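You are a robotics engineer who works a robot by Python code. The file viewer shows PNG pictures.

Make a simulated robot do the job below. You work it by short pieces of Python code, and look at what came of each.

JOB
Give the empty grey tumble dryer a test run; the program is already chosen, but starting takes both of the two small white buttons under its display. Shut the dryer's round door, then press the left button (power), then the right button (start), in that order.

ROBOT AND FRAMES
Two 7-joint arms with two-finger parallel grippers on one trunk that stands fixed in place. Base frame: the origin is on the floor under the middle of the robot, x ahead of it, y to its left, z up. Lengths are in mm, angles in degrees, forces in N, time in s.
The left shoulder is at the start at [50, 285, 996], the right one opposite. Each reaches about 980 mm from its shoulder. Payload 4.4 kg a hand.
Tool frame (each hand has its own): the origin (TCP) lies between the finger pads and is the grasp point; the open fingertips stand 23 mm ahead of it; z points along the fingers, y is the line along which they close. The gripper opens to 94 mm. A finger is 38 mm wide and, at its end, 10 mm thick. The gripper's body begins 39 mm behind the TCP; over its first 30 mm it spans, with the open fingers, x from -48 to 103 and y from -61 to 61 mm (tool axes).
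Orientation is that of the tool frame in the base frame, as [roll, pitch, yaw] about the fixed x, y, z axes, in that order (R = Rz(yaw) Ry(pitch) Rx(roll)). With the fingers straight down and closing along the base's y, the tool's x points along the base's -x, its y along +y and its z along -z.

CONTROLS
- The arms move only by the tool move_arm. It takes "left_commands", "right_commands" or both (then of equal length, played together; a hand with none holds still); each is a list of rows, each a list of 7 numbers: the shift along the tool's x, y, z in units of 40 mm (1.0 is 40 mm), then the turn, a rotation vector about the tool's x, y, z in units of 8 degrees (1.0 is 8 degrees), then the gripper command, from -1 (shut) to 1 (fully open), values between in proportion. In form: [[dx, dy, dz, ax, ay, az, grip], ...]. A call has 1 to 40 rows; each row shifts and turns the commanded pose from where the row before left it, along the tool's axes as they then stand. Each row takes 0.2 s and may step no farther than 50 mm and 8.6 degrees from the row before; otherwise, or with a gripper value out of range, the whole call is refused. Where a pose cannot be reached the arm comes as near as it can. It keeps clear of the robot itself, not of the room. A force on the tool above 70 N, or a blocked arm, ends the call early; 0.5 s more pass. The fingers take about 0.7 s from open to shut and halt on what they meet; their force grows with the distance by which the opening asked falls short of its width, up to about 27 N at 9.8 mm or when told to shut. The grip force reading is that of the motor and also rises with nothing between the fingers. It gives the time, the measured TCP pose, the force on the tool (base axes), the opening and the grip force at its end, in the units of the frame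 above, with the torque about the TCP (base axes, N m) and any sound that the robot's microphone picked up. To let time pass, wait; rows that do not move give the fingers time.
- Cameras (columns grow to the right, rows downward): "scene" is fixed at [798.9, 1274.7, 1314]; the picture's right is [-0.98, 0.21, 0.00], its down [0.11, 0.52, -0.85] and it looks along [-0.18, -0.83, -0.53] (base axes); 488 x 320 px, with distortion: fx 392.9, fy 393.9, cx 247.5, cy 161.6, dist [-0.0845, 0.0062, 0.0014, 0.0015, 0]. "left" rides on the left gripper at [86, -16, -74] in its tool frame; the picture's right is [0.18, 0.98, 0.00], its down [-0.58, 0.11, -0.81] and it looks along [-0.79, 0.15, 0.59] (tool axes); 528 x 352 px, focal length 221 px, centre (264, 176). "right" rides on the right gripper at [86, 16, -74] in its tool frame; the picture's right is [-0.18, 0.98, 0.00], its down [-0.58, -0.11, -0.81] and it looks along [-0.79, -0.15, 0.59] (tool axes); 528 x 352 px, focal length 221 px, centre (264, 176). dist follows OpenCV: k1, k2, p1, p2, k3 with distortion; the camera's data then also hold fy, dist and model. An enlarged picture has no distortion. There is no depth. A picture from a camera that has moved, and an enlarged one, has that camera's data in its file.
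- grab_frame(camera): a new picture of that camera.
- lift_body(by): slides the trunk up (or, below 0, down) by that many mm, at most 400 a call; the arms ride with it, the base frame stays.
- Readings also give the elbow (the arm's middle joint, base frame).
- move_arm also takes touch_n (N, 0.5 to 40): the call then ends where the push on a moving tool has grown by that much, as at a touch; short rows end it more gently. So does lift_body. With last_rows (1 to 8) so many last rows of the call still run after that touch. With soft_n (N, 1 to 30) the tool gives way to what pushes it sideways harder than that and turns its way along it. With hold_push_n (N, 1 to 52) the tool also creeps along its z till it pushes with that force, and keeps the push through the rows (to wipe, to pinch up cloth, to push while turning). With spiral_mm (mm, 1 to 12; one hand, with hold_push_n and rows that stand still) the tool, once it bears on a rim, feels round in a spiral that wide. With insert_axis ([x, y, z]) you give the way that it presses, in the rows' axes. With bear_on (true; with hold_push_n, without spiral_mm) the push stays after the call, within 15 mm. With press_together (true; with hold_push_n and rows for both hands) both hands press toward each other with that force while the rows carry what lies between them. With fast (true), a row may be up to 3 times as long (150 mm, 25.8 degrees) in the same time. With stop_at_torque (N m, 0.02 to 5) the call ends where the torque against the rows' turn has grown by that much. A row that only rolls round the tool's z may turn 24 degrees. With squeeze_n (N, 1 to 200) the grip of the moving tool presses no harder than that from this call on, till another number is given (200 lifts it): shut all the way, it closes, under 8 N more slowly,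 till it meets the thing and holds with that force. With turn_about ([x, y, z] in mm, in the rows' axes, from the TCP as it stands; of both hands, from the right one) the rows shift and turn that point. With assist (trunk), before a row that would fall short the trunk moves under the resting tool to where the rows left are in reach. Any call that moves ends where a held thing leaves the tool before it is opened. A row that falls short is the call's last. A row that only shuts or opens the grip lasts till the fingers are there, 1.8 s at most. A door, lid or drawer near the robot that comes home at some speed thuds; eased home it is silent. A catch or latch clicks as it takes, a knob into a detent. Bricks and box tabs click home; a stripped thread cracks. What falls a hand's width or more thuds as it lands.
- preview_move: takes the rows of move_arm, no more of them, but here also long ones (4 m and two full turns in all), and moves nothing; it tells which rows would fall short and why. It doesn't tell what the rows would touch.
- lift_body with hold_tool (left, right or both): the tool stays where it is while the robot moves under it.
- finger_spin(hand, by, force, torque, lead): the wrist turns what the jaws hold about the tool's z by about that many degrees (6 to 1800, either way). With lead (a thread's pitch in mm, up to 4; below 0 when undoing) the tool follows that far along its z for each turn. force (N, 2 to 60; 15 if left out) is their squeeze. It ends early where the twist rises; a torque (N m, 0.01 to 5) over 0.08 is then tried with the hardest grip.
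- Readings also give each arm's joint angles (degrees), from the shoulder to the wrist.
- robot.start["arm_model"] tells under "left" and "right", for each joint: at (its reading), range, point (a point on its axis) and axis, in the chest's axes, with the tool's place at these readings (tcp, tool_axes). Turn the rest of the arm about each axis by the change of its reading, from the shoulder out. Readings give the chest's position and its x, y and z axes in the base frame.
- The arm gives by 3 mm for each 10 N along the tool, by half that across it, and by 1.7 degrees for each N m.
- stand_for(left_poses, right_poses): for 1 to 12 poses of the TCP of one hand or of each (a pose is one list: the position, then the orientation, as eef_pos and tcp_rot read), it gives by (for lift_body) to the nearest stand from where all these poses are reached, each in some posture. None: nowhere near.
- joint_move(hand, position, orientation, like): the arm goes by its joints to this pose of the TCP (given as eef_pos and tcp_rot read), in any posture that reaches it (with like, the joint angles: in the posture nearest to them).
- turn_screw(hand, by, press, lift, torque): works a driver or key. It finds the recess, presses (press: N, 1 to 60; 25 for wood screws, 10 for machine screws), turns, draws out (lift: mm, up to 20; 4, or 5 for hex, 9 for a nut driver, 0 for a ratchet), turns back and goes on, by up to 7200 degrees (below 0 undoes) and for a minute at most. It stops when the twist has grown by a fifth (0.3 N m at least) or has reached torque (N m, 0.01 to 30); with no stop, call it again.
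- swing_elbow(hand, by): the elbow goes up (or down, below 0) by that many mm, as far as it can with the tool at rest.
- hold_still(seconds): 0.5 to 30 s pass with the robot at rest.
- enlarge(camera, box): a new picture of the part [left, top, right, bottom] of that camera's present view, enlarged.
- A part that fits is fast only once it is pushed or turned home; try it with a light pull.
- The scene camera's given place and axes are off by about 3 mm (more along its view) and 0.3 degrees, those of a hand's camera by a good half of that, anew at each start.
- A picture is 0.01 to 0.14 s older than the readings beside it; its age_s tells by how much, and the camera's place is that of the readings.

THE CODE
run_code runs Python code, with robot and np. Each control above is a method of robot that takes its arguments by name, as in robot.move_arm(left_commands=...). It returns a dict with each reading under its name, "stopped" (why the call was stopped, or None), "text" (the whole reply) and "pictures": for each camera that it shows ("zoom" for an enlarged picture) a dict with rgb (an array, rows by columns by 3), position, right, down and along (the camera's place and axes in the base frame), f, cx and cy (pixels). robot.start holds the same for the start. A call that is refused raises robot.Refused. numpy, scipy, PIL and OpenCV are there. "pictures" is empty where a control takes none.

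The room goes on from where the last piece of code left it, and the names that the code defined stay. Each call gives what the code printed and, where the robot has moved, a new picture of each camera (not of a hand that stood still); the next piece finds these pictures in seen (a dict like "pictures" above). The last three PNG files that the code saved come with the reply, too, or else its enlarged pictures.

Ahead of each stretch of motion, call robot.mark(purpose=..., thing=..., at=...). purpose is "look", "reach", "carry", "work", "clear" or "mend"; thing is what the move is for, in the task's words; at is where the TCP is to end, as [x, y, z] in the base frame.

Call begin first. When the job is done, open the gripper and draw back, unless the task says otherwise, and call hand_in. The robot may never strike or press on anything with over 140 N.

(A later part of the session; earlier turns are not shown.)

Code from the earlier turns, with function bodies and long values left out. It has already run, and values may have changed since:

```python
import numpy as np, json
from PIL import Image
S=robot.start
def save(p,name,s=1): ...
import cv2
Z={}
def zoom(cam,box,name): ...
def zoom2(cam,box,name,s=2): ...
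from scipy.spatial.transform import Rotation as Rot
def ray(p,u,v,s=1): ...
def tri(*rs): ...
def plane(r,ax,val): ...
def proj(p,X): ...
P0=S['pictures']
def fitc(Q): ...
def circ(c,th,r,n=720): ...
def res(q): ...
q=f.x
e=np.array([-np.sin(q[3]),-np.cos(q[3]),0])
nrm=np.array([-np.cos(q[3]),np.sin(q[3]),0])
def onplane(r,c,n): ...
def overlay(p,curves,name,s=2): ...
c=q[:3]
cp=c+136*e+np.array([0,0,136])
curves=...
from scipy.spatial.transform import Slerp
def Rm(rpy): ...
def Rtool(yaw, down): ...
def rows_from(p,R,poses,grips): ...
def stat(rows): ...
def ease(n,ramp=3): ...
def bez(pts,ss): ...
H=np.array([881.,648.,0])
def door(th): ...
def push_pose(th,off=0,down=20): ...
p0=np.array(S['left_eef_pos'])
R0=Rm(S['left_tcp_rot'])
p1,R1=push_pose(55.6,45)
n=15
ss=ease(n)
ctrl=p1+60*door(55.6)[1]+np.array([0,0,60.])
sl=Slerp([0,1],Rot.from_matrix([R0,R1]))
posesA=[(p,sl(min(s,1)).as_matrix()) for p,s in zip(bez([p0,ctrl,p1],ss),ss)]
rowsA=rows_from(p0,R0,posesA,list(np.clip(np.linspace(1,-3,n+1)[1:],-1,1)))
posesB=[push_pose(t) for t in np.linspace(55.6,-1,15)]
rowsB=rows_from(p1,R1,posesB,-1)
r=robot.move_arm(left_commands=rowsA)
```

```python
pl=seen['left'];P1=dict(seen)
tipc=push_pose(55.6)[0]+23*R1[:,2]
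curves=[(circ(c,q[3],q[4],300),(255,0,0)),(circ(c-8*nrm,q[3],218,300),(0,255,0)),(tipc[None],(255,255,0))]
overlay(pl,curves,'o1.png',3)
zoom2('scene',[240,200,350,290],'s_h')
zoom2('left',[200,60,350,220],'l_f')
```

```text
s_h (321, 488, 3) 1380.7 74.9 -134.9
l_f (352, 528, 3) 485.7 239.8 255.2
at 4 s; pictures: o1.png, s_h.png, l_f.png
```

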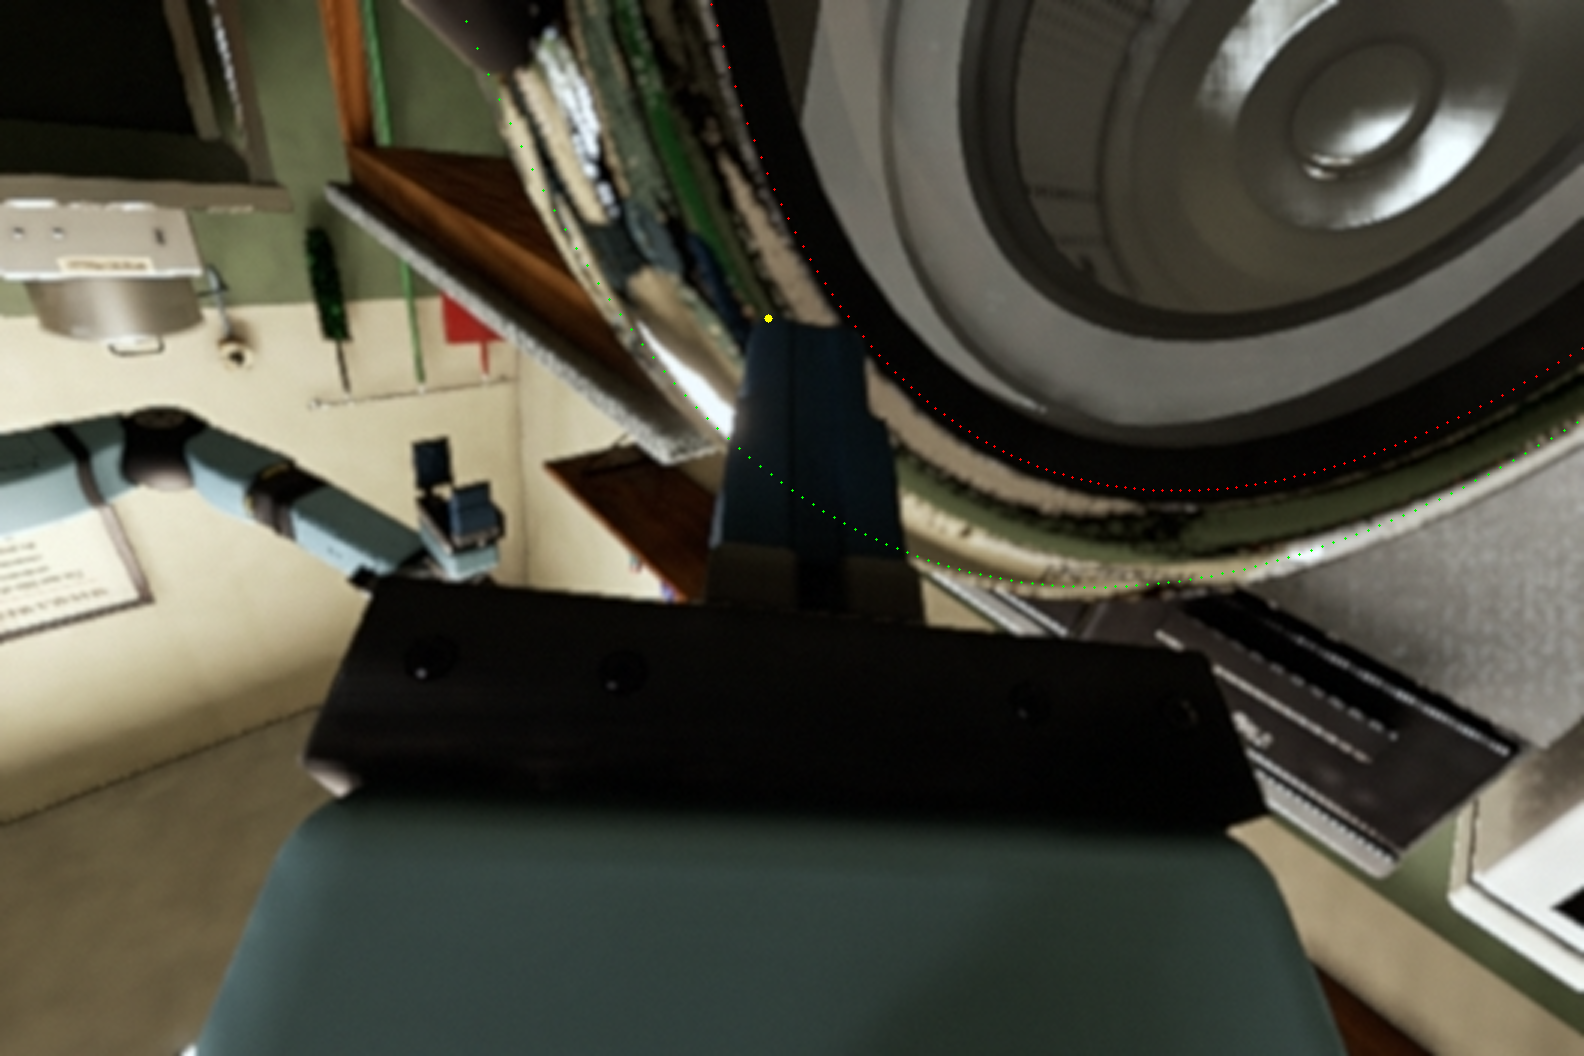

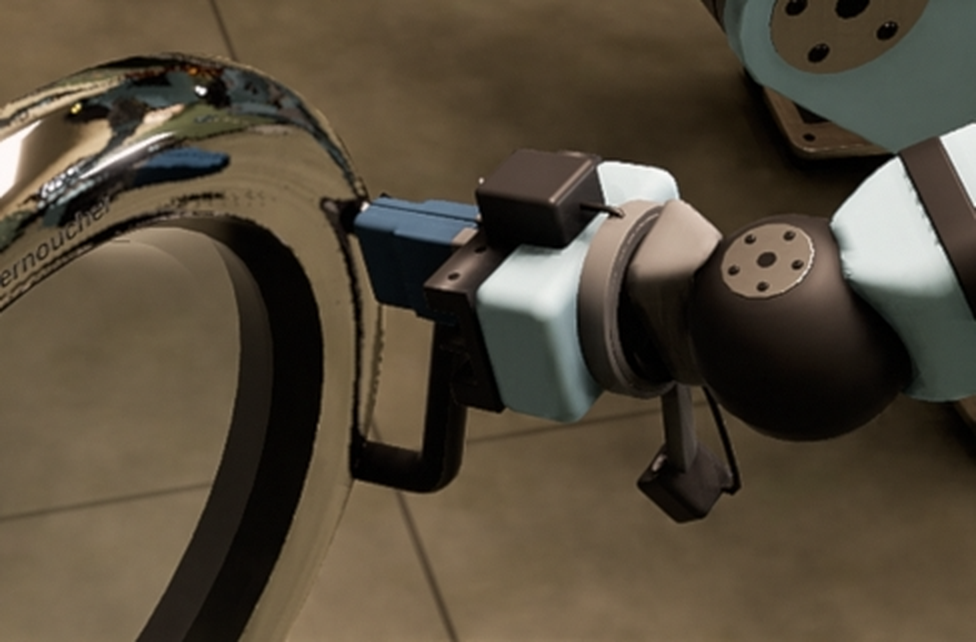

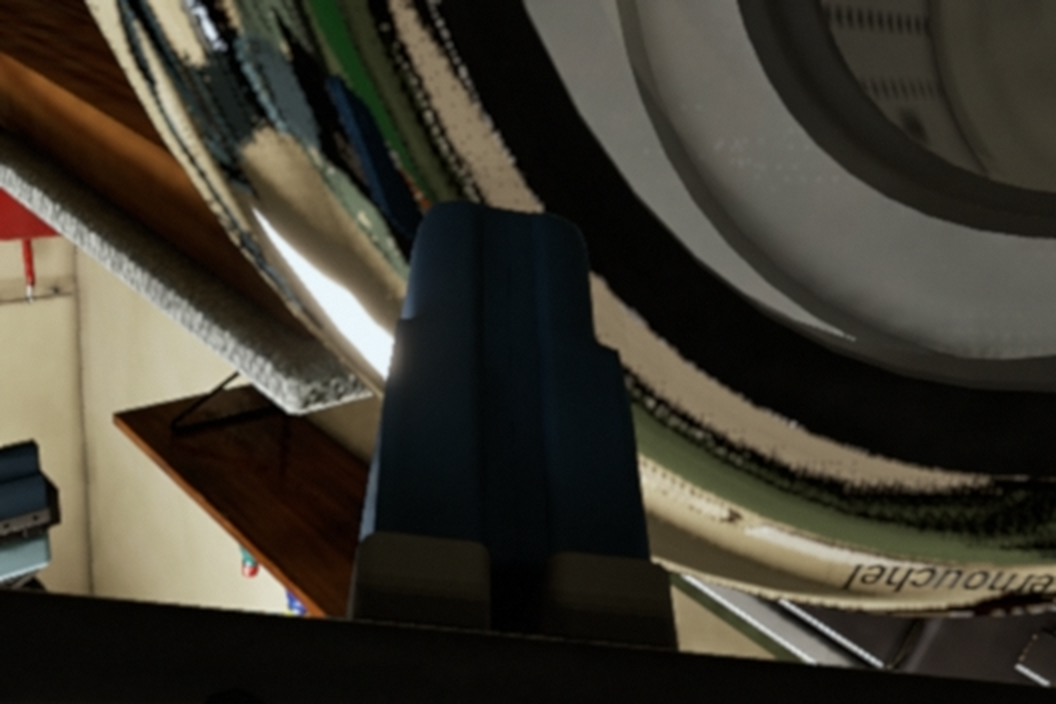

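```python
def push_pose(th,off=0,down=20):
    e_,n_=door(th);tip=H+(224+134)*e_+(20+6.5+off)*n_+np.array([0,0,562.])
    R=Rtool(-th*0.9,down);return tip-23*R[:,2],R
def cur(r): return np.array(r['left_eef_pos']),Rm(r['left_tcp_rot'])
pc,Rc=cur(r)
poses=[]
for off,dz in [(33,4),(20,2),(8,0)]:
    p,R=push_pose(55.6,off);poses.append((p+[0,0,dz],R))
steps=np.array([0.5,2,2.6,3.2,3.7,4,4,4,4,4,4,3.7,3.2,2.7,2.2,1.6,1.0]);steps*= (55.6-5)/steps.sum()
for t in 55.6-np.cumsum(steps): poses.append(push_pose(t))
rows=rows_from(pc,Rc,poses,-1);stat(rows)
pv=robot.preview_move(left_commands=rows);print(pv['text'])
assert 'every row is in reach' in pv['text']
robot.mark(purpose="work",thing="shut the dryer's round door",at=[float(x) for x in push_pose(0)[0]])
r=robot.move_arm(left_commands=rows);print(r['text']);print(poses[-1][0])
```

```text
20 rows; steps [10. 13. 12. 11. 13. 17. 20. 23. 25. 25. 25. 25. 25. 25. 23. 20. 17. 14.
 10.  6.] turn [0.3 0.  0.  0.5 1.8 2.3 2.9 3.3 3.6 3.6 3.6 3.6 3.6 3.6 3.3 2.9 2.4 2.
 1.4 0.9]
every row is in reach
time_s: 8.0
left_eef_pos: [801.9, 296.2, 569.4]
left_tcp_rot: [179.2, 70.2, 174.8]
left_ft_force: [-0.1, 0.0, 0.2]
left_ft_torque: [-0.02, 0.02, 0.02]
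left_opening: 0.0
left_grip_force: 21.4
left_joint angles: [54.2, 34.1, -82.7, 66.7, 156.0, 29.0, -77.5]
left_elbow: [341.4, 502.0, 790.4]
right_eef_pos: [659.2, -55.6, 916.7]
right_tcp_rot: [180.0, 0.0, 180.0]
right_ft_force: [-0.2, 0.6, 0.1]
right_ft_torque: [-0.01, -0.02, 0.01]
right_opening: 94.0
right_grip_force: 0.1
right_joint angles: [90.0, 17.4, -78.3, 79.4, -92.2, 101.5, -118.3]
right_elbow: [457.7, -393.2, 998.3]
left joints allow a turn about the tool's z of: [140.0, -280.0]
trunk travel left (down, up): [-75.0, 488.0]
chest position: [-1.6, 0.5, 996.1]
chest axes: [[1.0, -0.0001, 0.0001], [0.0001, 1.0, 0.0], [-0.0001, 0.0, 1.0]]
[801.85277977 295.36765623 569.8664633 ]
at 8 s; pictures: scene, left
```

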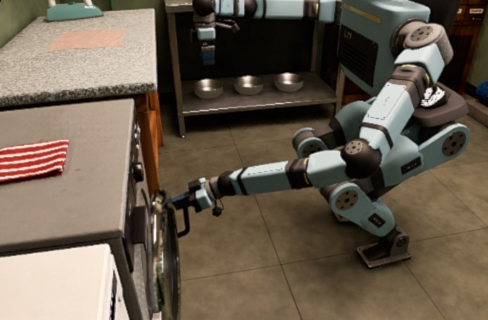

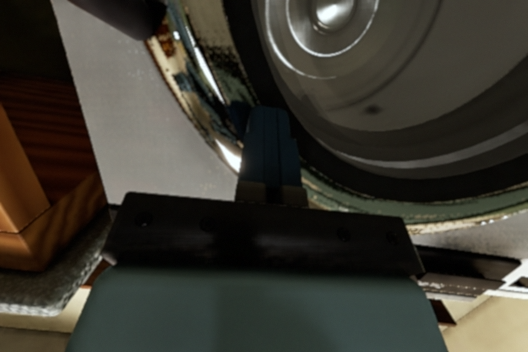

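```python
P2=dict(seen)
def doorcurves(th):
    e_,n_=door(th);cc=H+224*e_+20*n_+[0,0,440.]
    return [(circ(cc,np.radians(th),169.4,300),(255,0,0)),(circ(cc-8*n_,np.radians(th),218,300),(0,255,0))]
pc,Rc=cur(r)
tipbox=np.array([pc+Rc@[a,b,23] for a in(-19,19) for b in (-10,10)])
overlay(seen['left'],doorcurves(5)+[(tipbox,(255,255,0))],'o1.png',2)
p=zoom2('scene',[130,165,230,285],'s_h2')
overlay(p,doorcurves(5)+[(tipbox,(255,255,0))],'o2.png',2)
```

```text
s_h2 (321, 488, 3) 1037.2 424.8 -9.0
at 8 s; pictures: o1.png, s_h2.png, o2.png
```

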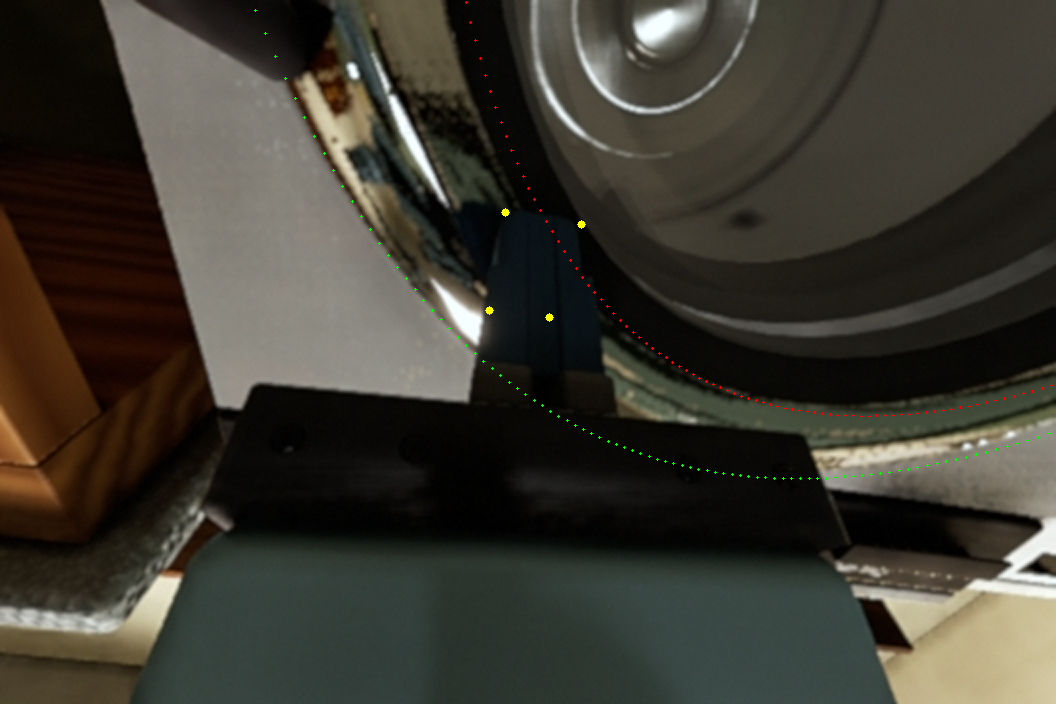

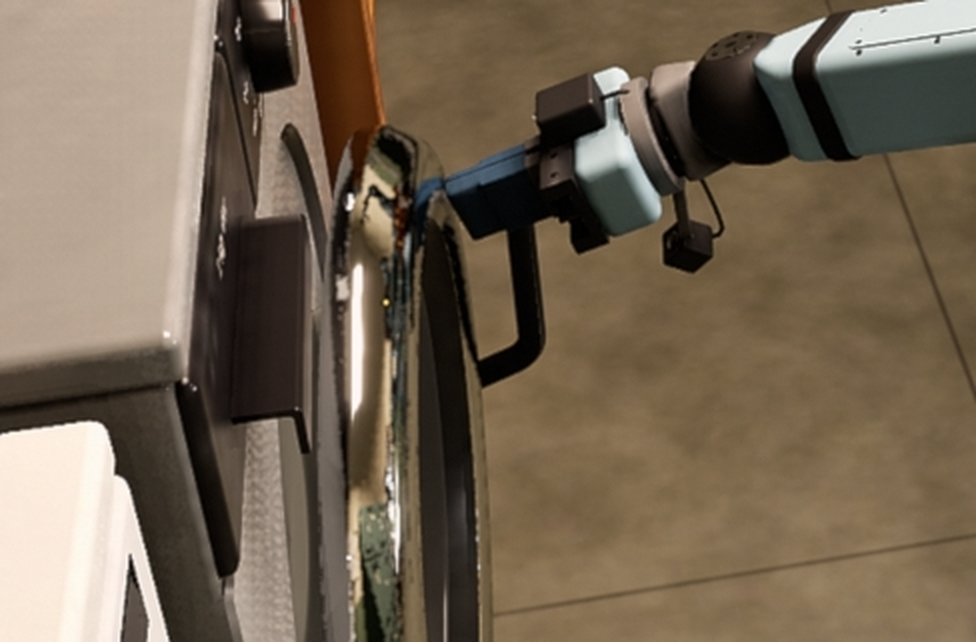

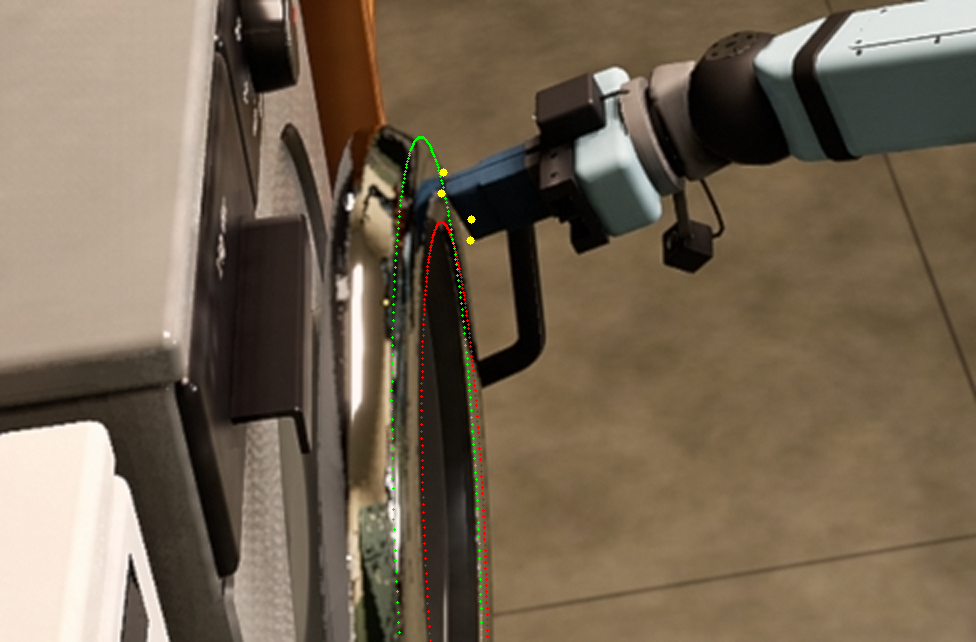

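```python
pc,Rc=cur(r)
poses=[]
for t in np.linspace(5,-2.2,11)[1:]:
    p,R=push_pose(t)
    if t<0:
        p0_,R=push_pose(0);p=p0_+np.array([-358*np.radians(t),0,0])
    poses.append((p,R))
rows=rows_from(pc,Rc,poses,-1);stat(rows)
r=robot.move_arm(left_commands=rows,touch_n=30);print(r['text'])
```

```text
10 rows; steps [5. 5. 5. 5. 5. 5. 5. 4. 4. 4.] turn [0.7 0.6 0.6 0.6 0.6 0.6 0.6 0.  0.  0. ]
time_s: 10.8
left_eef_pos: [836.5, 289.5, 566.6]
left_tcp_rot: [-179.2, 69.8, -179.5]
left_ft_force: [-4.1, -1.0, -1.3]
left_ft_torque: [0.01, -0.02, 0.0]
left_opening: 0.0
left_grip_force: 21.2
left_joint angles: [55.9, 28.7, -82.5, 58.5, 159.2, 29.9, -78.3]
left_elbow: [360.8, 468.5, 788.6]
right_eef_pos: [659.3, -55.7, 916.7]
right_tcp_rot: [180.0, 0.0, 180.0]
right_ft_force: [0.8, -0.2, 0.1]
right_ft_torque: [-0.01, -0.01, 0.02]
right_opening: 94.0
right_grip_force: 0.0
right_joint angles: [90.0, 17.4, -78.3, 79.4, -92.2, 101.5, -118.3]
right_elbow: [457.7, -393.2, 998.3]
left joints allow a turn about the tool's z of: [130.0, -300.0]
trunk travel left (down, up): [-76.0, 487.0]
chest position: [-1.6, 0.6, 996.1]
chest axes: [[1.0, 0.0, 0.0], [0.0, 1.0, -0.0001], [0.0, 0.0001, 1.0]]
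heard: click
stopped in row 10 (left hand): the force on the tool changed by as much as was asked; the commanded pose now lies on the row's line, as far along as the tool got
at 11 s; pictures: scene, left
```

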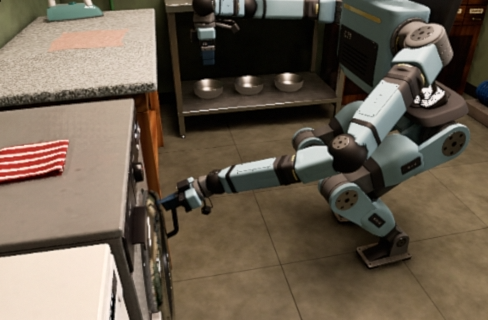

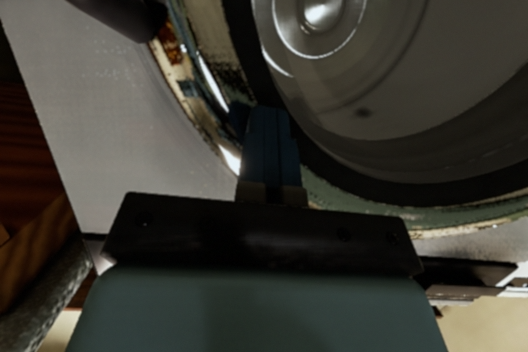

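```python
P3=dict(seen)
pc,Rc=cur(r)
Rb=Rtool(0,0);pb=np.array([819.,271,760])
n=11;ss=ease(n)
sl=Slerp([0,1],Rot.from_matrix([Rc,Rb]))
poses=[(p,sl(min(s,1)).as_matrix()) for p,s in zip(bez([pc,pc+[-50,0,15],pb+[-30,2,-15],pb],ss),ss)]
rows=rows_from(pc,Rc,poses,-1);stat(rows)
print(np.array([p for p,R in poses]).round())
pv=robot.preview_move(left_commands=rows);print(pv['text'])
assert 'every row is in reach' in pv['text']
robot.mark(purpose="reach",thing="left button (power)",at=[879.,271.,760.])
r=robot.move_arm(left_commands=rows);print(r['text'])
```

```text
11 rows; steps [ 6. 14. 23. 25. 25. 25. 25. 25. 23. 14.  6.] turn [0.6 1.4 2.2 2.4 2.4 2.4 2.4 2.4 2.2 1.4 0.6]
[[831. 289. 569.]
 [820. 289. 578.]
 [810. 287. 598.]
 [803. 285. 622.]
 [799. 283. 647.]
 [798. 280. 672.]
 [798. 278. 697.]
 [801. 275. 722.]
 [807. 273. 744.]
 [814. 271. 756.]
 [819. 271. 760.]]
every row is in reach
time_s: 13.4
left_eef_pos: [816.7, 269.2, 760.7]
left_tcp_rot: [94.2, 89.5, 94.7]
left_ft_force: [-0.6, -0.6, 0.3]
left_ft_torque: [-0.04, 0.05, -0.02]
left_opening: 0.0
left_grip_force: 21.7
left_joint angles: [60.1, 37.1, -76.3, 81.1, 148.7, 43.8, -78.2]
left_elbow: [350.8, 524.0, 826.2]
right_eef_pos: [659.2, -55.5, 916.7]
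right_tcp_rot: [180.0, 0.0, 180.0]
right_ft_force: [-1.0, -0.6, 0.0]
right_ft_torque: [-0.01, -0.02, 0.0]
right_opening: 94.0
right_grip_force: 0.1
right_joint angles: [90.1, 17.4, -78.2, 79.3, -92.2, 101.6, -118.3]
right_elbow: [456.1, -392.8, 1000.8]
left joints allow a turn about the tool's z of: [130.0, -330.0]
trunk travel left (down, up): [-76.0, 487.0]
chest position: [1.1, -0.2, 995.2]
chest axes: [[1.0, 0.0, 0.0001], [0.0, 1.0, 0.0], [-0.0001, 0.0, 1.0]]
at 13 s; pictures: scene, left
```

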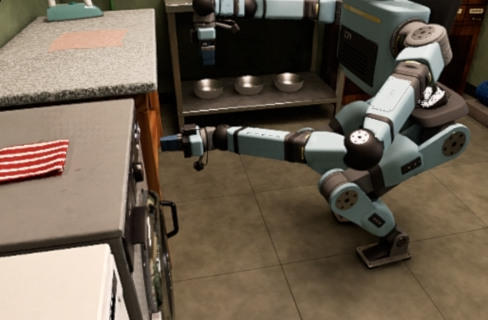

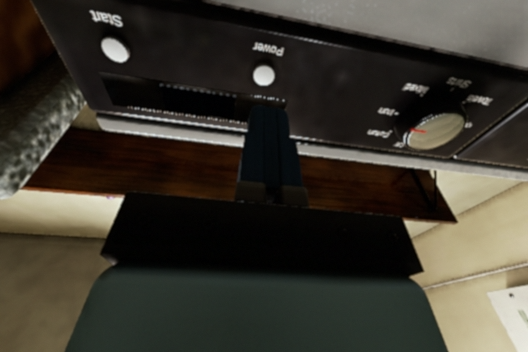

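```python
P4=dict(seen)
zoom2('left',[218,35,308,115],'l_pow')
zoom2('left',[70,5,170,85],'l_start')
zoom2('scene',[120,150,220,320],'s_shut')
```

```text
l_pow (352, 528, 3) 971.5 268.4 620.4
l_start (352, 528, 3) 971.5 897.6 752.4
s_shut (321, 488, 3) 727.7 390.4 21.7
at 13 s; pictures: l_pow.png, l_start.png, s_shut.png
```

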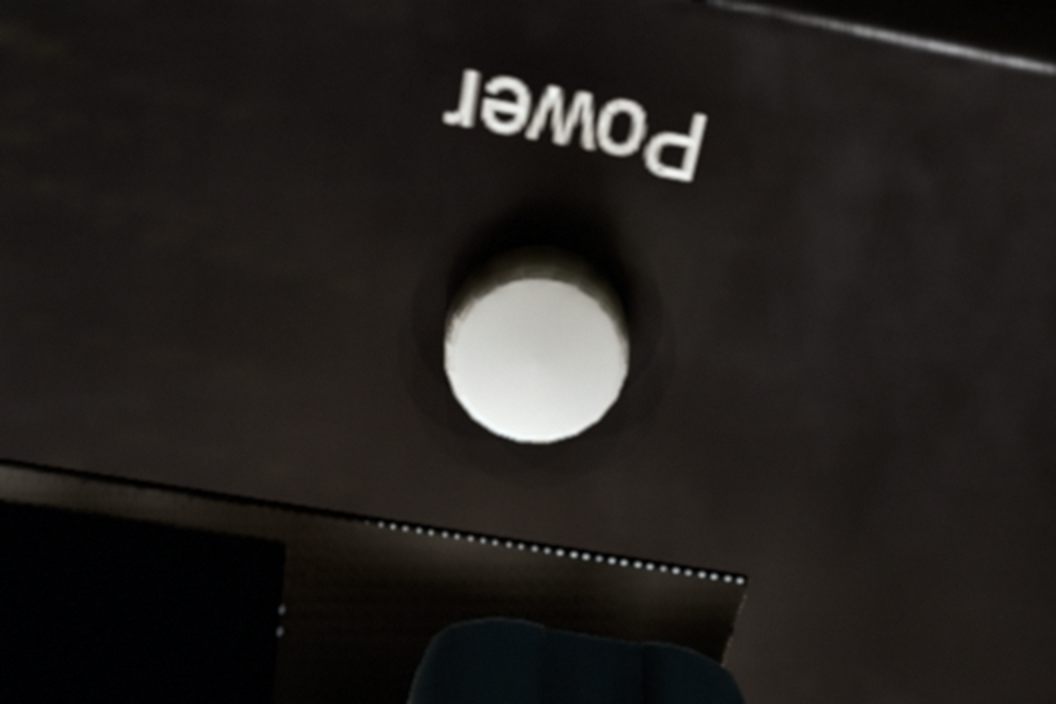

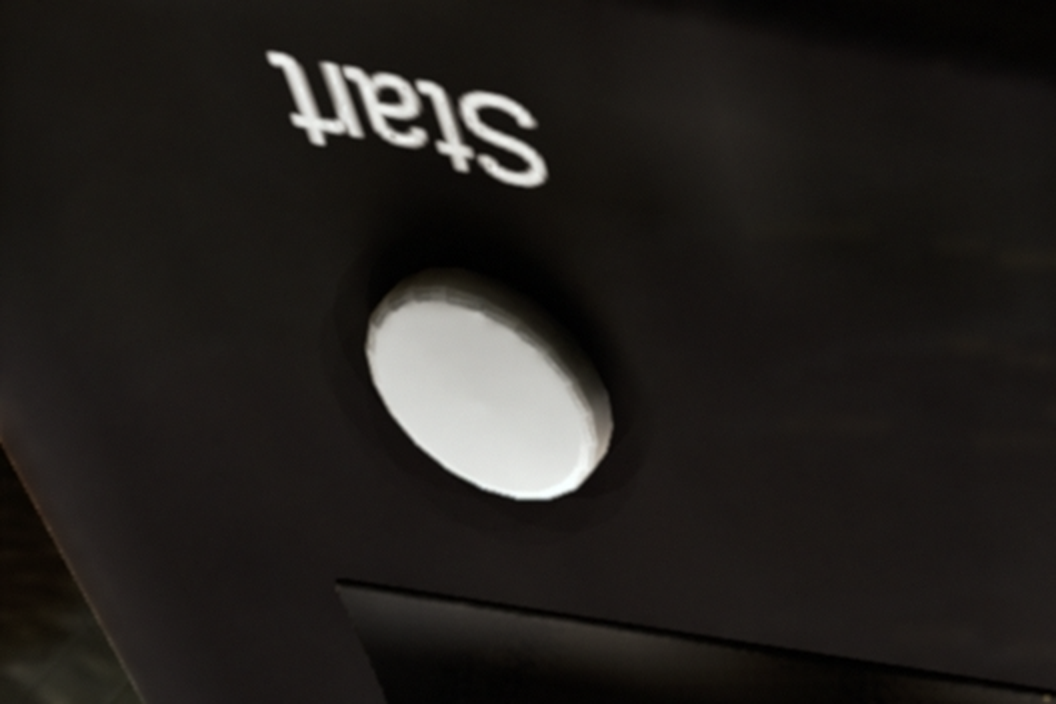

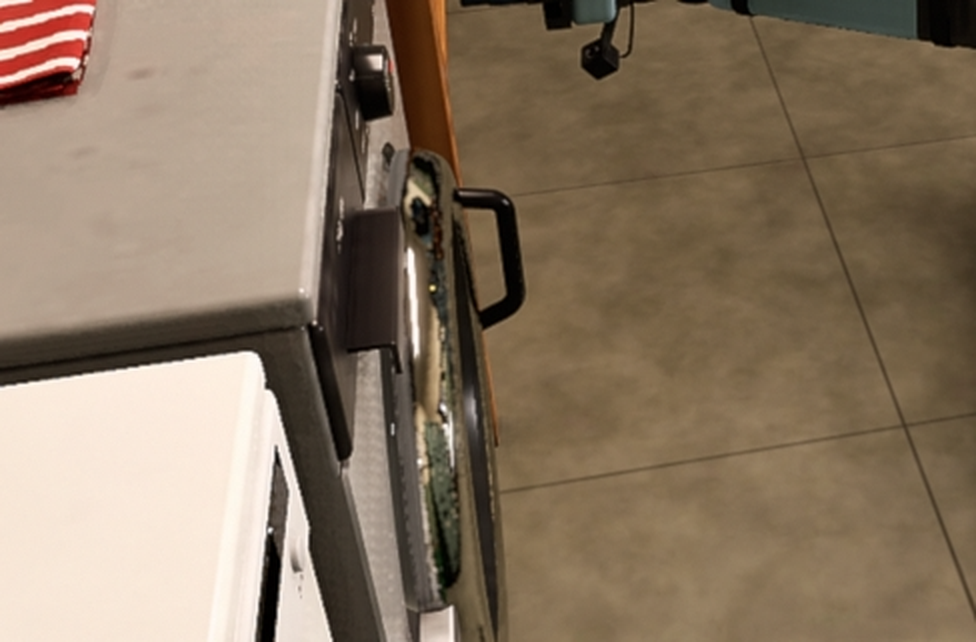

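```python
rp=ray(Z['l_pow'],536,361,2);rs=ray(Z['l_start'],479,400,2)
print('pow',tri(rp,ray(Z['r_panel'],837,310,2)),tri(rp,ray(Z['s_panel2'],481,337,2)),tri(rp,ray(Z['r_panel'],837,310,2),ray(Z['s_panel2'],481,337,2)))
print('start',tri(rs,ray(Z['s_panel2'],486,238,2)))
for x in (898,900,902): print(plane(rp,0,x),plane(rs,0,x))
print('dia',plane(ray(Z['l_pow'],444,353,2),0,900),plane(ray(Z['l_pow'],629,360,2),0,900),'display edge',plane(ray(Z['l_pow'],540,548,2),0,904))
# door: where is its handle now vs. while pressed home
for nm,P in (('pressed',P3),('free',P4)):
    im=P['scene']['rgb'][190:250,140:190];save({'rgb':im},nm+'.png',10)
```

```text
pow (array([902.4, 269.6, 762.2]), [0.4, 0.4]) (array([900.8, 270.5, 759.9]), [1.8, 1.8]) (array([902. , 270.4, 760.7]), [1.5, 1.5, 2.5])
start (array([900.5, 167. , 760.4]), [1.0, 1.0])
[898.  269.5 760.1] [898.  167.6 760.1]
[900.  269.7 761.2] [900.  166.5 761.2]
[902.  269.9 762.3] [902.  165.4 762.3]
dia [900.  261.9 761.9] [900.  277.5 759.7] display edge [904.  273.8 781.6]
at 13 s; pictures: pressed.png, free.png
```

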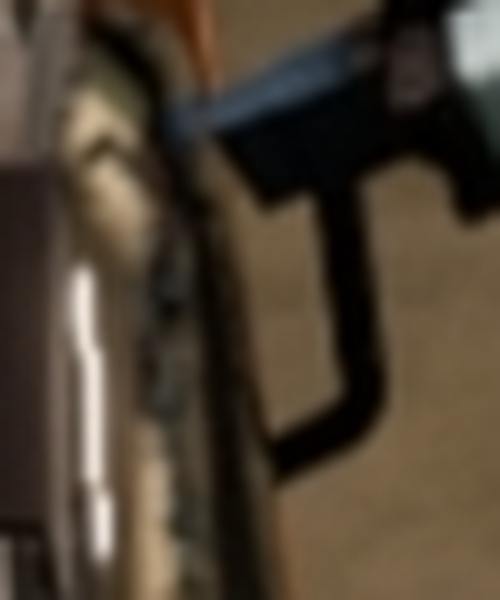

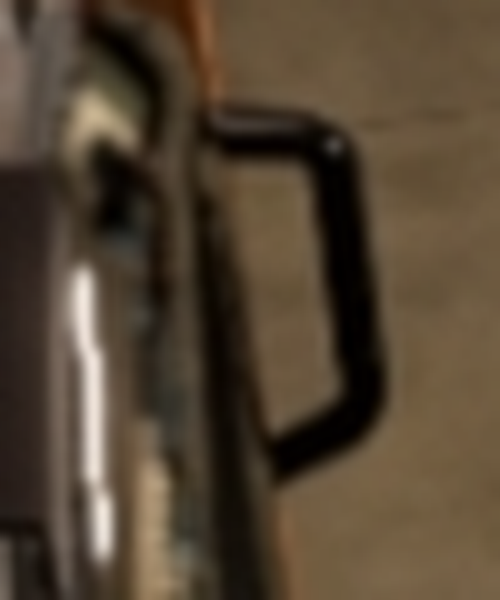

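```python
pc,Rc=cur(r)
tgt=np.array([868.,270,758])
poses=[(pc+(tgt-pc)*s,Rb) for s in (0.25,0.5,0.75,1.0)]
for x in (872,875,877,879,881,883,885,887,889): poses.append((np.array([x,270.,758]),Rb))
for x in (879,866,859): poses.append((np.array([x,270.,758]),Rb))
rows=rows_from(pc,Rc,poses,-1);stat(rows)
robot.mark(purpose="work",thing="press the left button (power)",at=[882.,270.,758.])
r=robot.move_arm(left_commands=rows,touch_n=9,last_rows=3);print(r['text'])
```

```text
16 rows; steps [13. 13. 13. 13.  4.  3.  2.  2.  2.  2.  2.  2.  2. 10. 13.  7.] turn [0.7 0.  0.  0.  0.  0.  0.  0.  0.  0.  0.  0.  0.  0.  0.  0. ]
time_s: 18.5
left_eef_pos: [848.9, 271.6, 759.6]
left_tcp_rot: [-151.8, 89.8, -151.9]
left_ft_force: [0.4, 0.1, 0.4]
left_ft_torque: [0.0, 0.0, -0.02]
left_opening: 0.0
left_grip_force: 21.5
left_joint angles: [61.2, 33.7, -75.6, 73.4, 147.1, 39.1, -76.0]
left_elbow: [366.4, 499.6, 829.8]
right_eef_pos: [659.3, -55.5, 916.6]
right_tcp_rot: [180.0, 0.0, 180.0]
right_ft_force: [-0.1, -0.6, 0.1]
right_ft_torque: [-0.03, 0.0, 0.0]
right_opening: 94.0
right_grip_force: 0.0
right_joint angles: [89.9, 17.4, -78.3, 79.4, -92.3, 101.4, -118.3]
right_elbow: [456.0, -392.8, 1000.1]
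left joints allow a turn about the tool's z of: [140.0, -320.0]
a touch in row 12; it went on from row 14
trunk travel left (down, up): [-77.0, 486.0]
chest position: [-0.7, -0.1, 998.0]
chest axes: [[1.0, 0.0, 0.0], [0.0, 1.0, 0.0], [0.0, 0.0, 1.0]]
heard: click
at 18 s; pictures: scene, left
```

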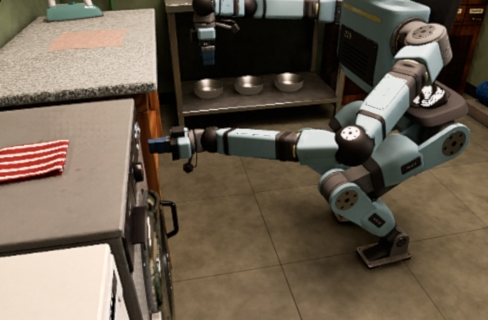

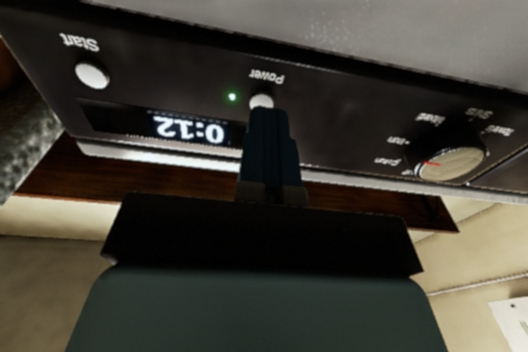

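```python
P5=dict(seen)
print('leg foot',plane(ray(P0['right'],890,18,3),2,0),plane(ray(P0['left'],420,127,3),2,0),plane(ray(P0['scene'],513,808,3),2,0))
print('apron corner',tri(ray(P0['right'],1015,497,3),ray(P0['left'],82,590,3)),tri(ray(P0['right'],1015,497,3),ray(P0['scene'],463,332,3)))
for z in (860,880,900): print(z,plane(ray(P0['scene'],470,272,3),2,z),plane(ray(P0['scene'],466,250,3),2,z))
print('top corner',tri(ray(P0['scene'],470,272,3),ray(P1['left'],664,464,3)))
zoom2('left',[60,20,290,160],'l_on')
print('start',tri(rs,ray(P5['left'],92,76)))
```

```text
leg foot [876.9  24.5   0. ] [881.3  26.7   0. ] [879.   27.2   0. ]
apron corner (array([883.7,  29. , 755. ]), [0.4, 0.4]) (array([859.6,  26.7, 765.2]), [7.2, 7.2])
860 [836.8 105.3 860. ] [840.3  39.9 860. ]
880 [835.1 156.8 880. ] [838.5  94.3 880. ]
900 [833.4 208.3 900. ] [836.6 148.7 900. ]
top corner (array([830.2,  89.8, 859.3]), [8.6, 8.6])
l_on (352, 528, 3) 506.8 468.3 373.4
start (array([908.3, 162. , 765.7]), [0.1, 0.1])
at 18 s; pictures: l_on.png
```

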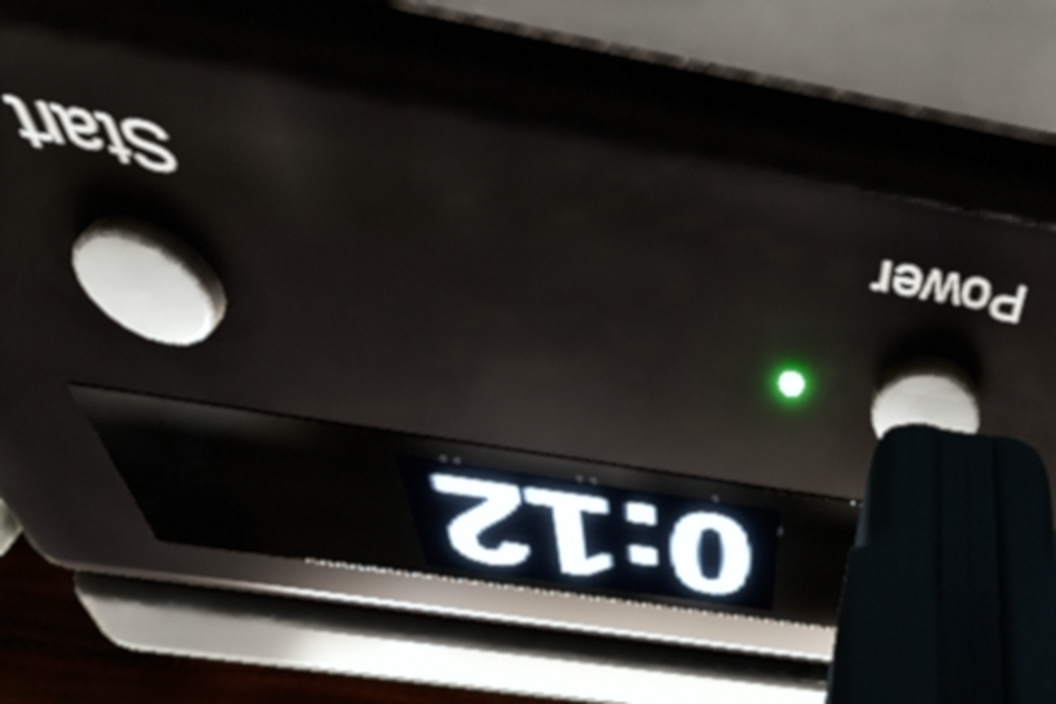

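```python
def crop(p,b,s):
    im=Image.fromarray(p['rgb'].astype(np.uint8)).crop(b);return im.resize((im.width*s,im.height*s),Image.BICUBIC)
crop(P3['left'],(0,220,130,352),6).save('c1.png');crop(P4['left'],(0,60,130,230),6).save('c2.png');crop(P0['scene'],(110,60,180,130),10).save('c3.png')
for y in (40,60,80,100): print(y,plane(ray(P0['scene'],470,272,3),1,y),plane(ray(P4['left'],12,197),1,y))
```

```text
40 [838.9  40.  834.7] [856.9  40.  905.8]
60 [838.2  60.  842.4] [846.1  60.  884. ]
80 [837.6  80.  850.2] [835.3  80.  862.2]
100 [836.9 100.  858. ] [824.5 100.  840.4]
at 18 s; pictures: c1.png, c2.png, c3.png
```

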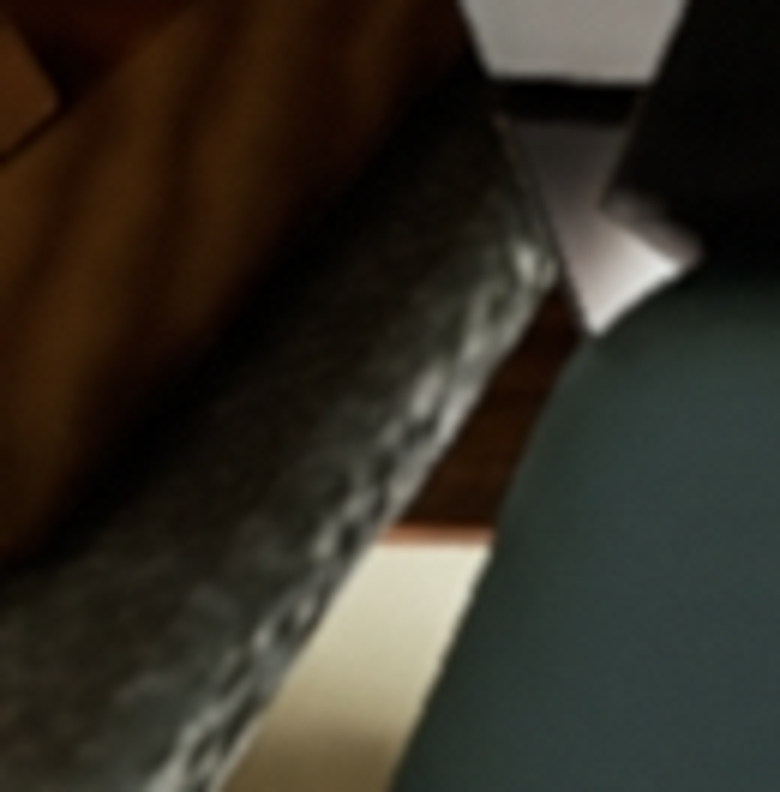

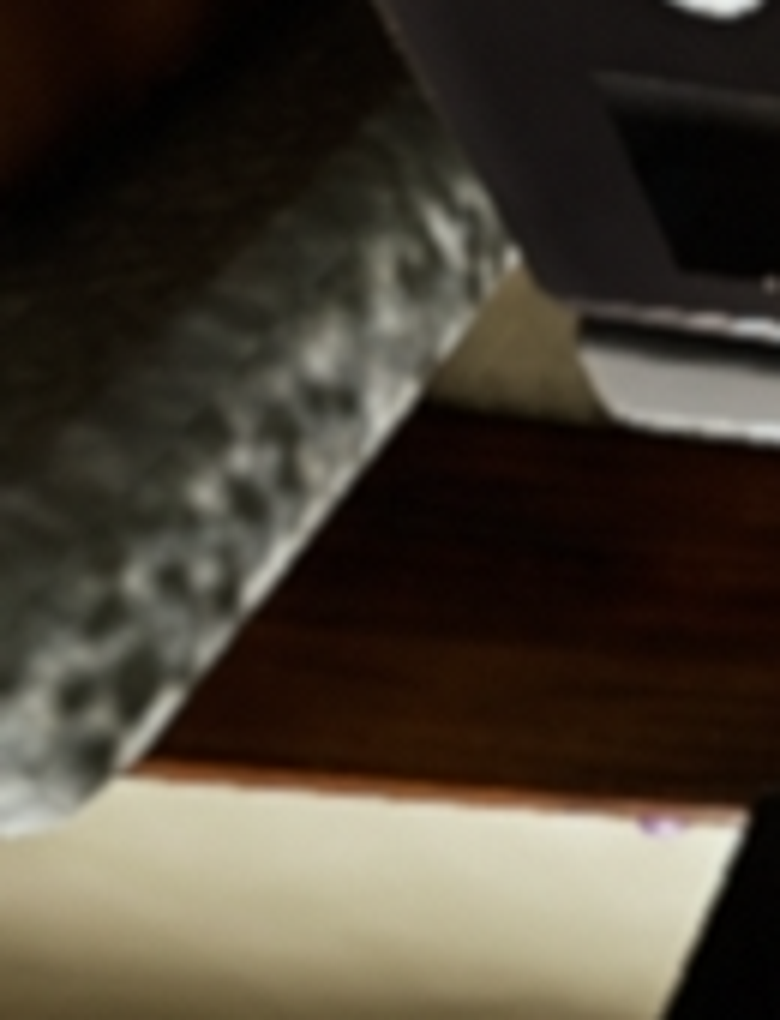

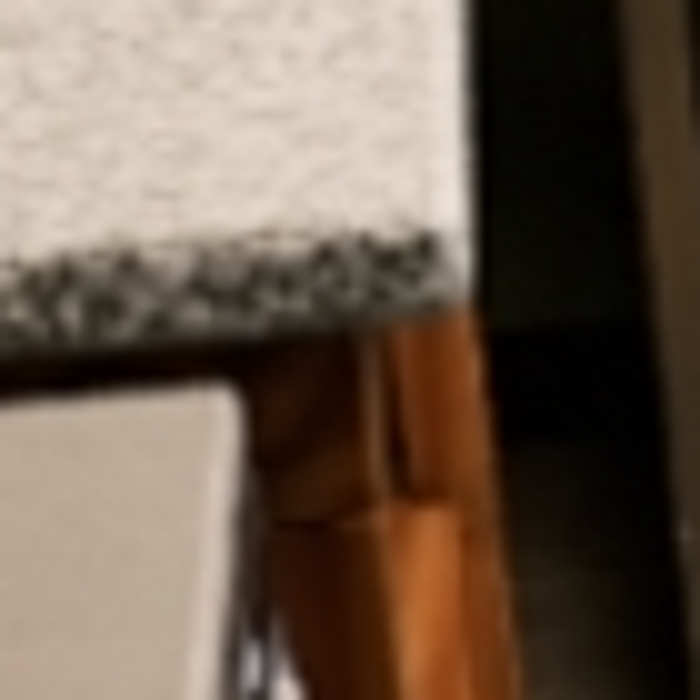

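```python
pc,Rc=cur(r)
tgt=np.array([866.,166.5,758])
ss=ease(7)
poses=[(p,Rb) for p in bez([pc,np.array([846.,169,758]),tgt],ss)]
rows=rows_from(pc,Rc,poses,-1);stat(rows)
pv=robot.preview_move(left_commands=rows+[[0,0,0.6,0,0,0,-1]]);print(pv['text'])
assert 'every row is in reach' in pv['text']
robot.mark(purpose="reach",thing="right button (start)",at=[878.,166.5,758.])
r=robot.move_arm(left_commands=rows);print(r['left_eef_pos'],r['left_ft_force'],r['stopped'])
assert r['stopped'] is None and np.linalg.norm(np.array(r['left_eef_pos'])-tgt)<6
pc,Rc=cur(r)
poses=[(np.array([x,166.5,758]),Rb) for x in (869,872,875,877,879,881,883,885,887,889,879,866,859)]
rows=rows_from(pc,Rc,poses,-1);stat(rows)
robot.mark(purpose="work",thing="press the right button (start)",at=[882.,166.5,758.])
r=robot.move_arm(left_commands=rows,touch_n=9,last_rows=3);print(r['text'])
```

```text
7 rows; steps [ 6. 14. 23. 25. 23. 14.  6.] turn [0.2 0.  0.  0.  0.  0.  0. ]
every row is in reach
[866.7, 167.1, 757.7] [-0.4, -0.1, 0.2] None
13 rows; steps [ 2.  3.  3.  2.  2.  2.  2.  2.  2.  2. 10. 13.  7.] turn [0.4 0.  0.  0.  0.  0.  0.  0.  0.  0.  0.  0.  0. ]
time_s: 23.5
left_eef_pos: [853.0, 166.7, 755.1]
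left_tcp_rot: [-145.8, 89.8, -145.2]
left_ft_force: [0.2, -0.6, 0.0]
left_ft_torque: [-0.04, -0.01, -0.04]
left_opening: 0.0
left_grip_force: 20.6
left_joint angles: [61.4, 23.2, -75.9, 69.7, 148.0, 45.7, -80.1]
left_elbow: [400.5, 433.6, 811.6]
right_eef_pos: [659.3, -55.5, 916.7]
right_tcp_rot: [180.0, 0.0, 180.0]
right_ft_force: [0.3, -0.2, -0.6]
right_ft_torque: [0.02, 0.01, 0.0]
right_opening: 94.0
right_grip_force: 0.2
right_joint angles: [89.9, 17.4, -78.3, 79.4, -92.3, 101.4, -118.3]
right_elbow: [457.1, -395.7, 1004.0]
left joints allow a turn about the tool's z of: [120.0, -230.0]
a touch in row 9; it went on from row 11
trunk travel left (down, up): [-78.0, 486.0]
chest position: [1.1, 0.5, 998.3]
chest axes: [[1.0, 0.0, 0.0], [0.0, 1.0, 0.0], [0.0, 0.0, 1.0]]
heard: click
at 24 s; pictures: scene, left
```

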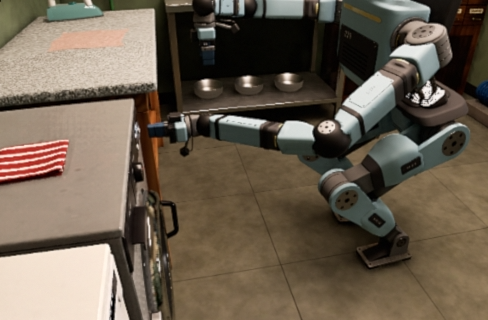

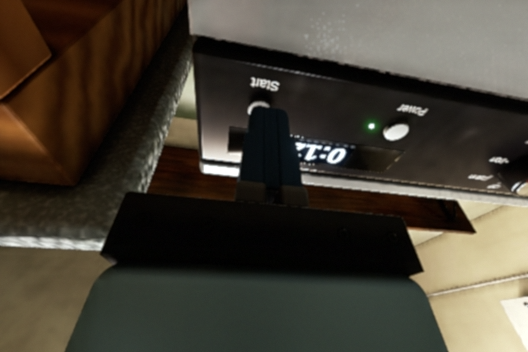

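```python
import time
P6=dict(seen)
zoom2('left',[210,60,430,190],'l_run')
zoom2('right',[360,0,528,190],'r_run1')
```

```text
l_run (352, 528, 3) 529.9 129.6 298.4
r_run1 (352, 528, 3) 409.0 38.9 326.1
at 26 s; pictures: l_run.png, r_run1.png
```

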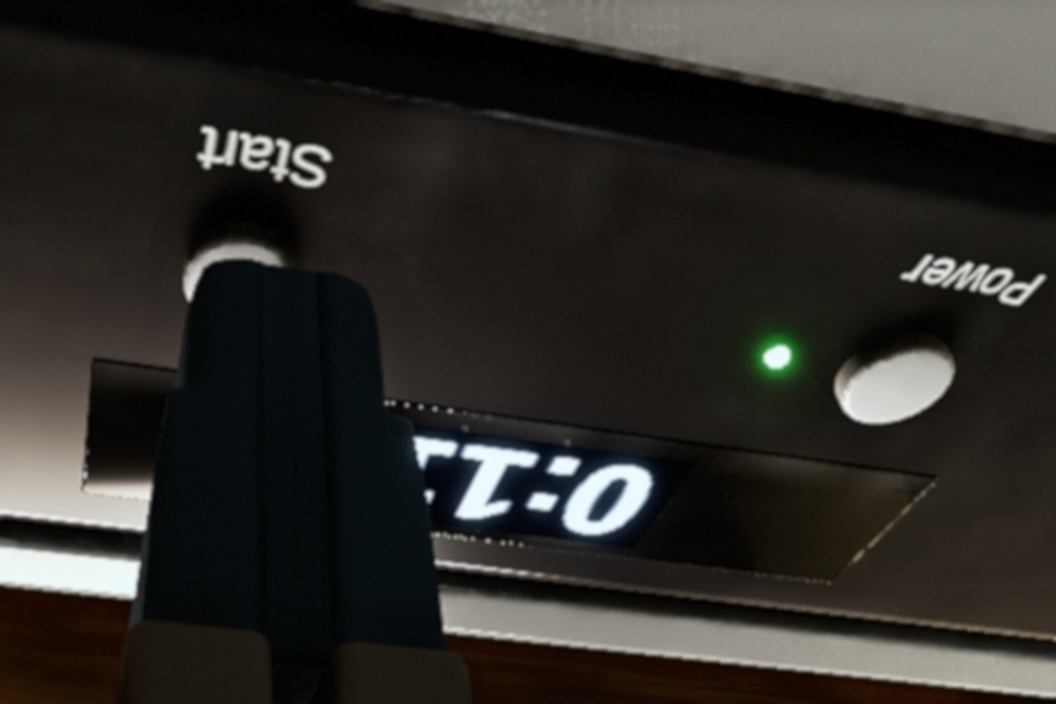

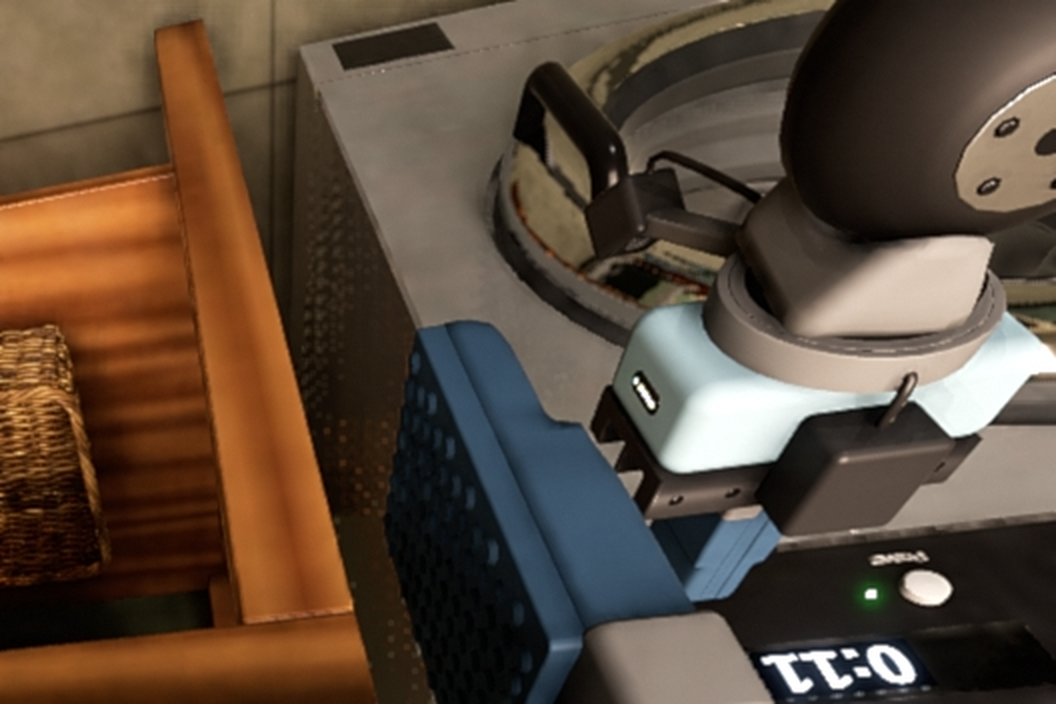

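```python
pc,Rc=cur(r)
pe=np.array([670.,270,770]);Re=Rtool(0,20)
n=10;ss=ease(n);sl=Slerp([0,1],Rot.from_matrix([Rc,Re]))
poses=[(p,sl(min(s,1)).as_matrix()) for p,s in zip(bez([pc,pc+[-90,15,0],pe],ss),ss)]
rows=rows_from(pc,Rc,poses,[-1,-1,-1,-0.5,0,0.5,1,1,1,1]);stat(rows)
pv=robot.preview_move(left_commands=rows);print(pv['text'])
assert 'every row is in reach' in pv['text']
robot.mark(purpose="clear",thing="tumble dryer",at=[float(x) for x in pe])
r=robot.move_arm(left_commands=rows);print(r['text'])
zoom2('left',[140,60,400,210],'l_end')
zoom2('right',[360,0,528,190],'r_run2')
```

```text
10 rows; steps [ 7. 16. 26. 29. 29. 29. 29. 26. 16.  7.] turn [0.6 1.5 2.4 2.7 2.7 2.7 2.7 2.4 1.5 0.6]
left hand would fall short: row 6, 7, 8, 9, 10 (row 6: joint 5 at its end (1 is at the shoulder); short by 17.0 mm and 2.0 degrees; another posture of the arm reaches the last pose; with assist the robot looks for a place from which the rows are in reach)
Traceback (most recent call last):
  File "code22", line 8, in <module>
    assert 'every row is in reach' in pv['text']
           ^^^^^^^^^^^^^^^^^^^^^^^^^^^^^^^^^^^^^
AssertionError
at 28 s; pictures: scene
```

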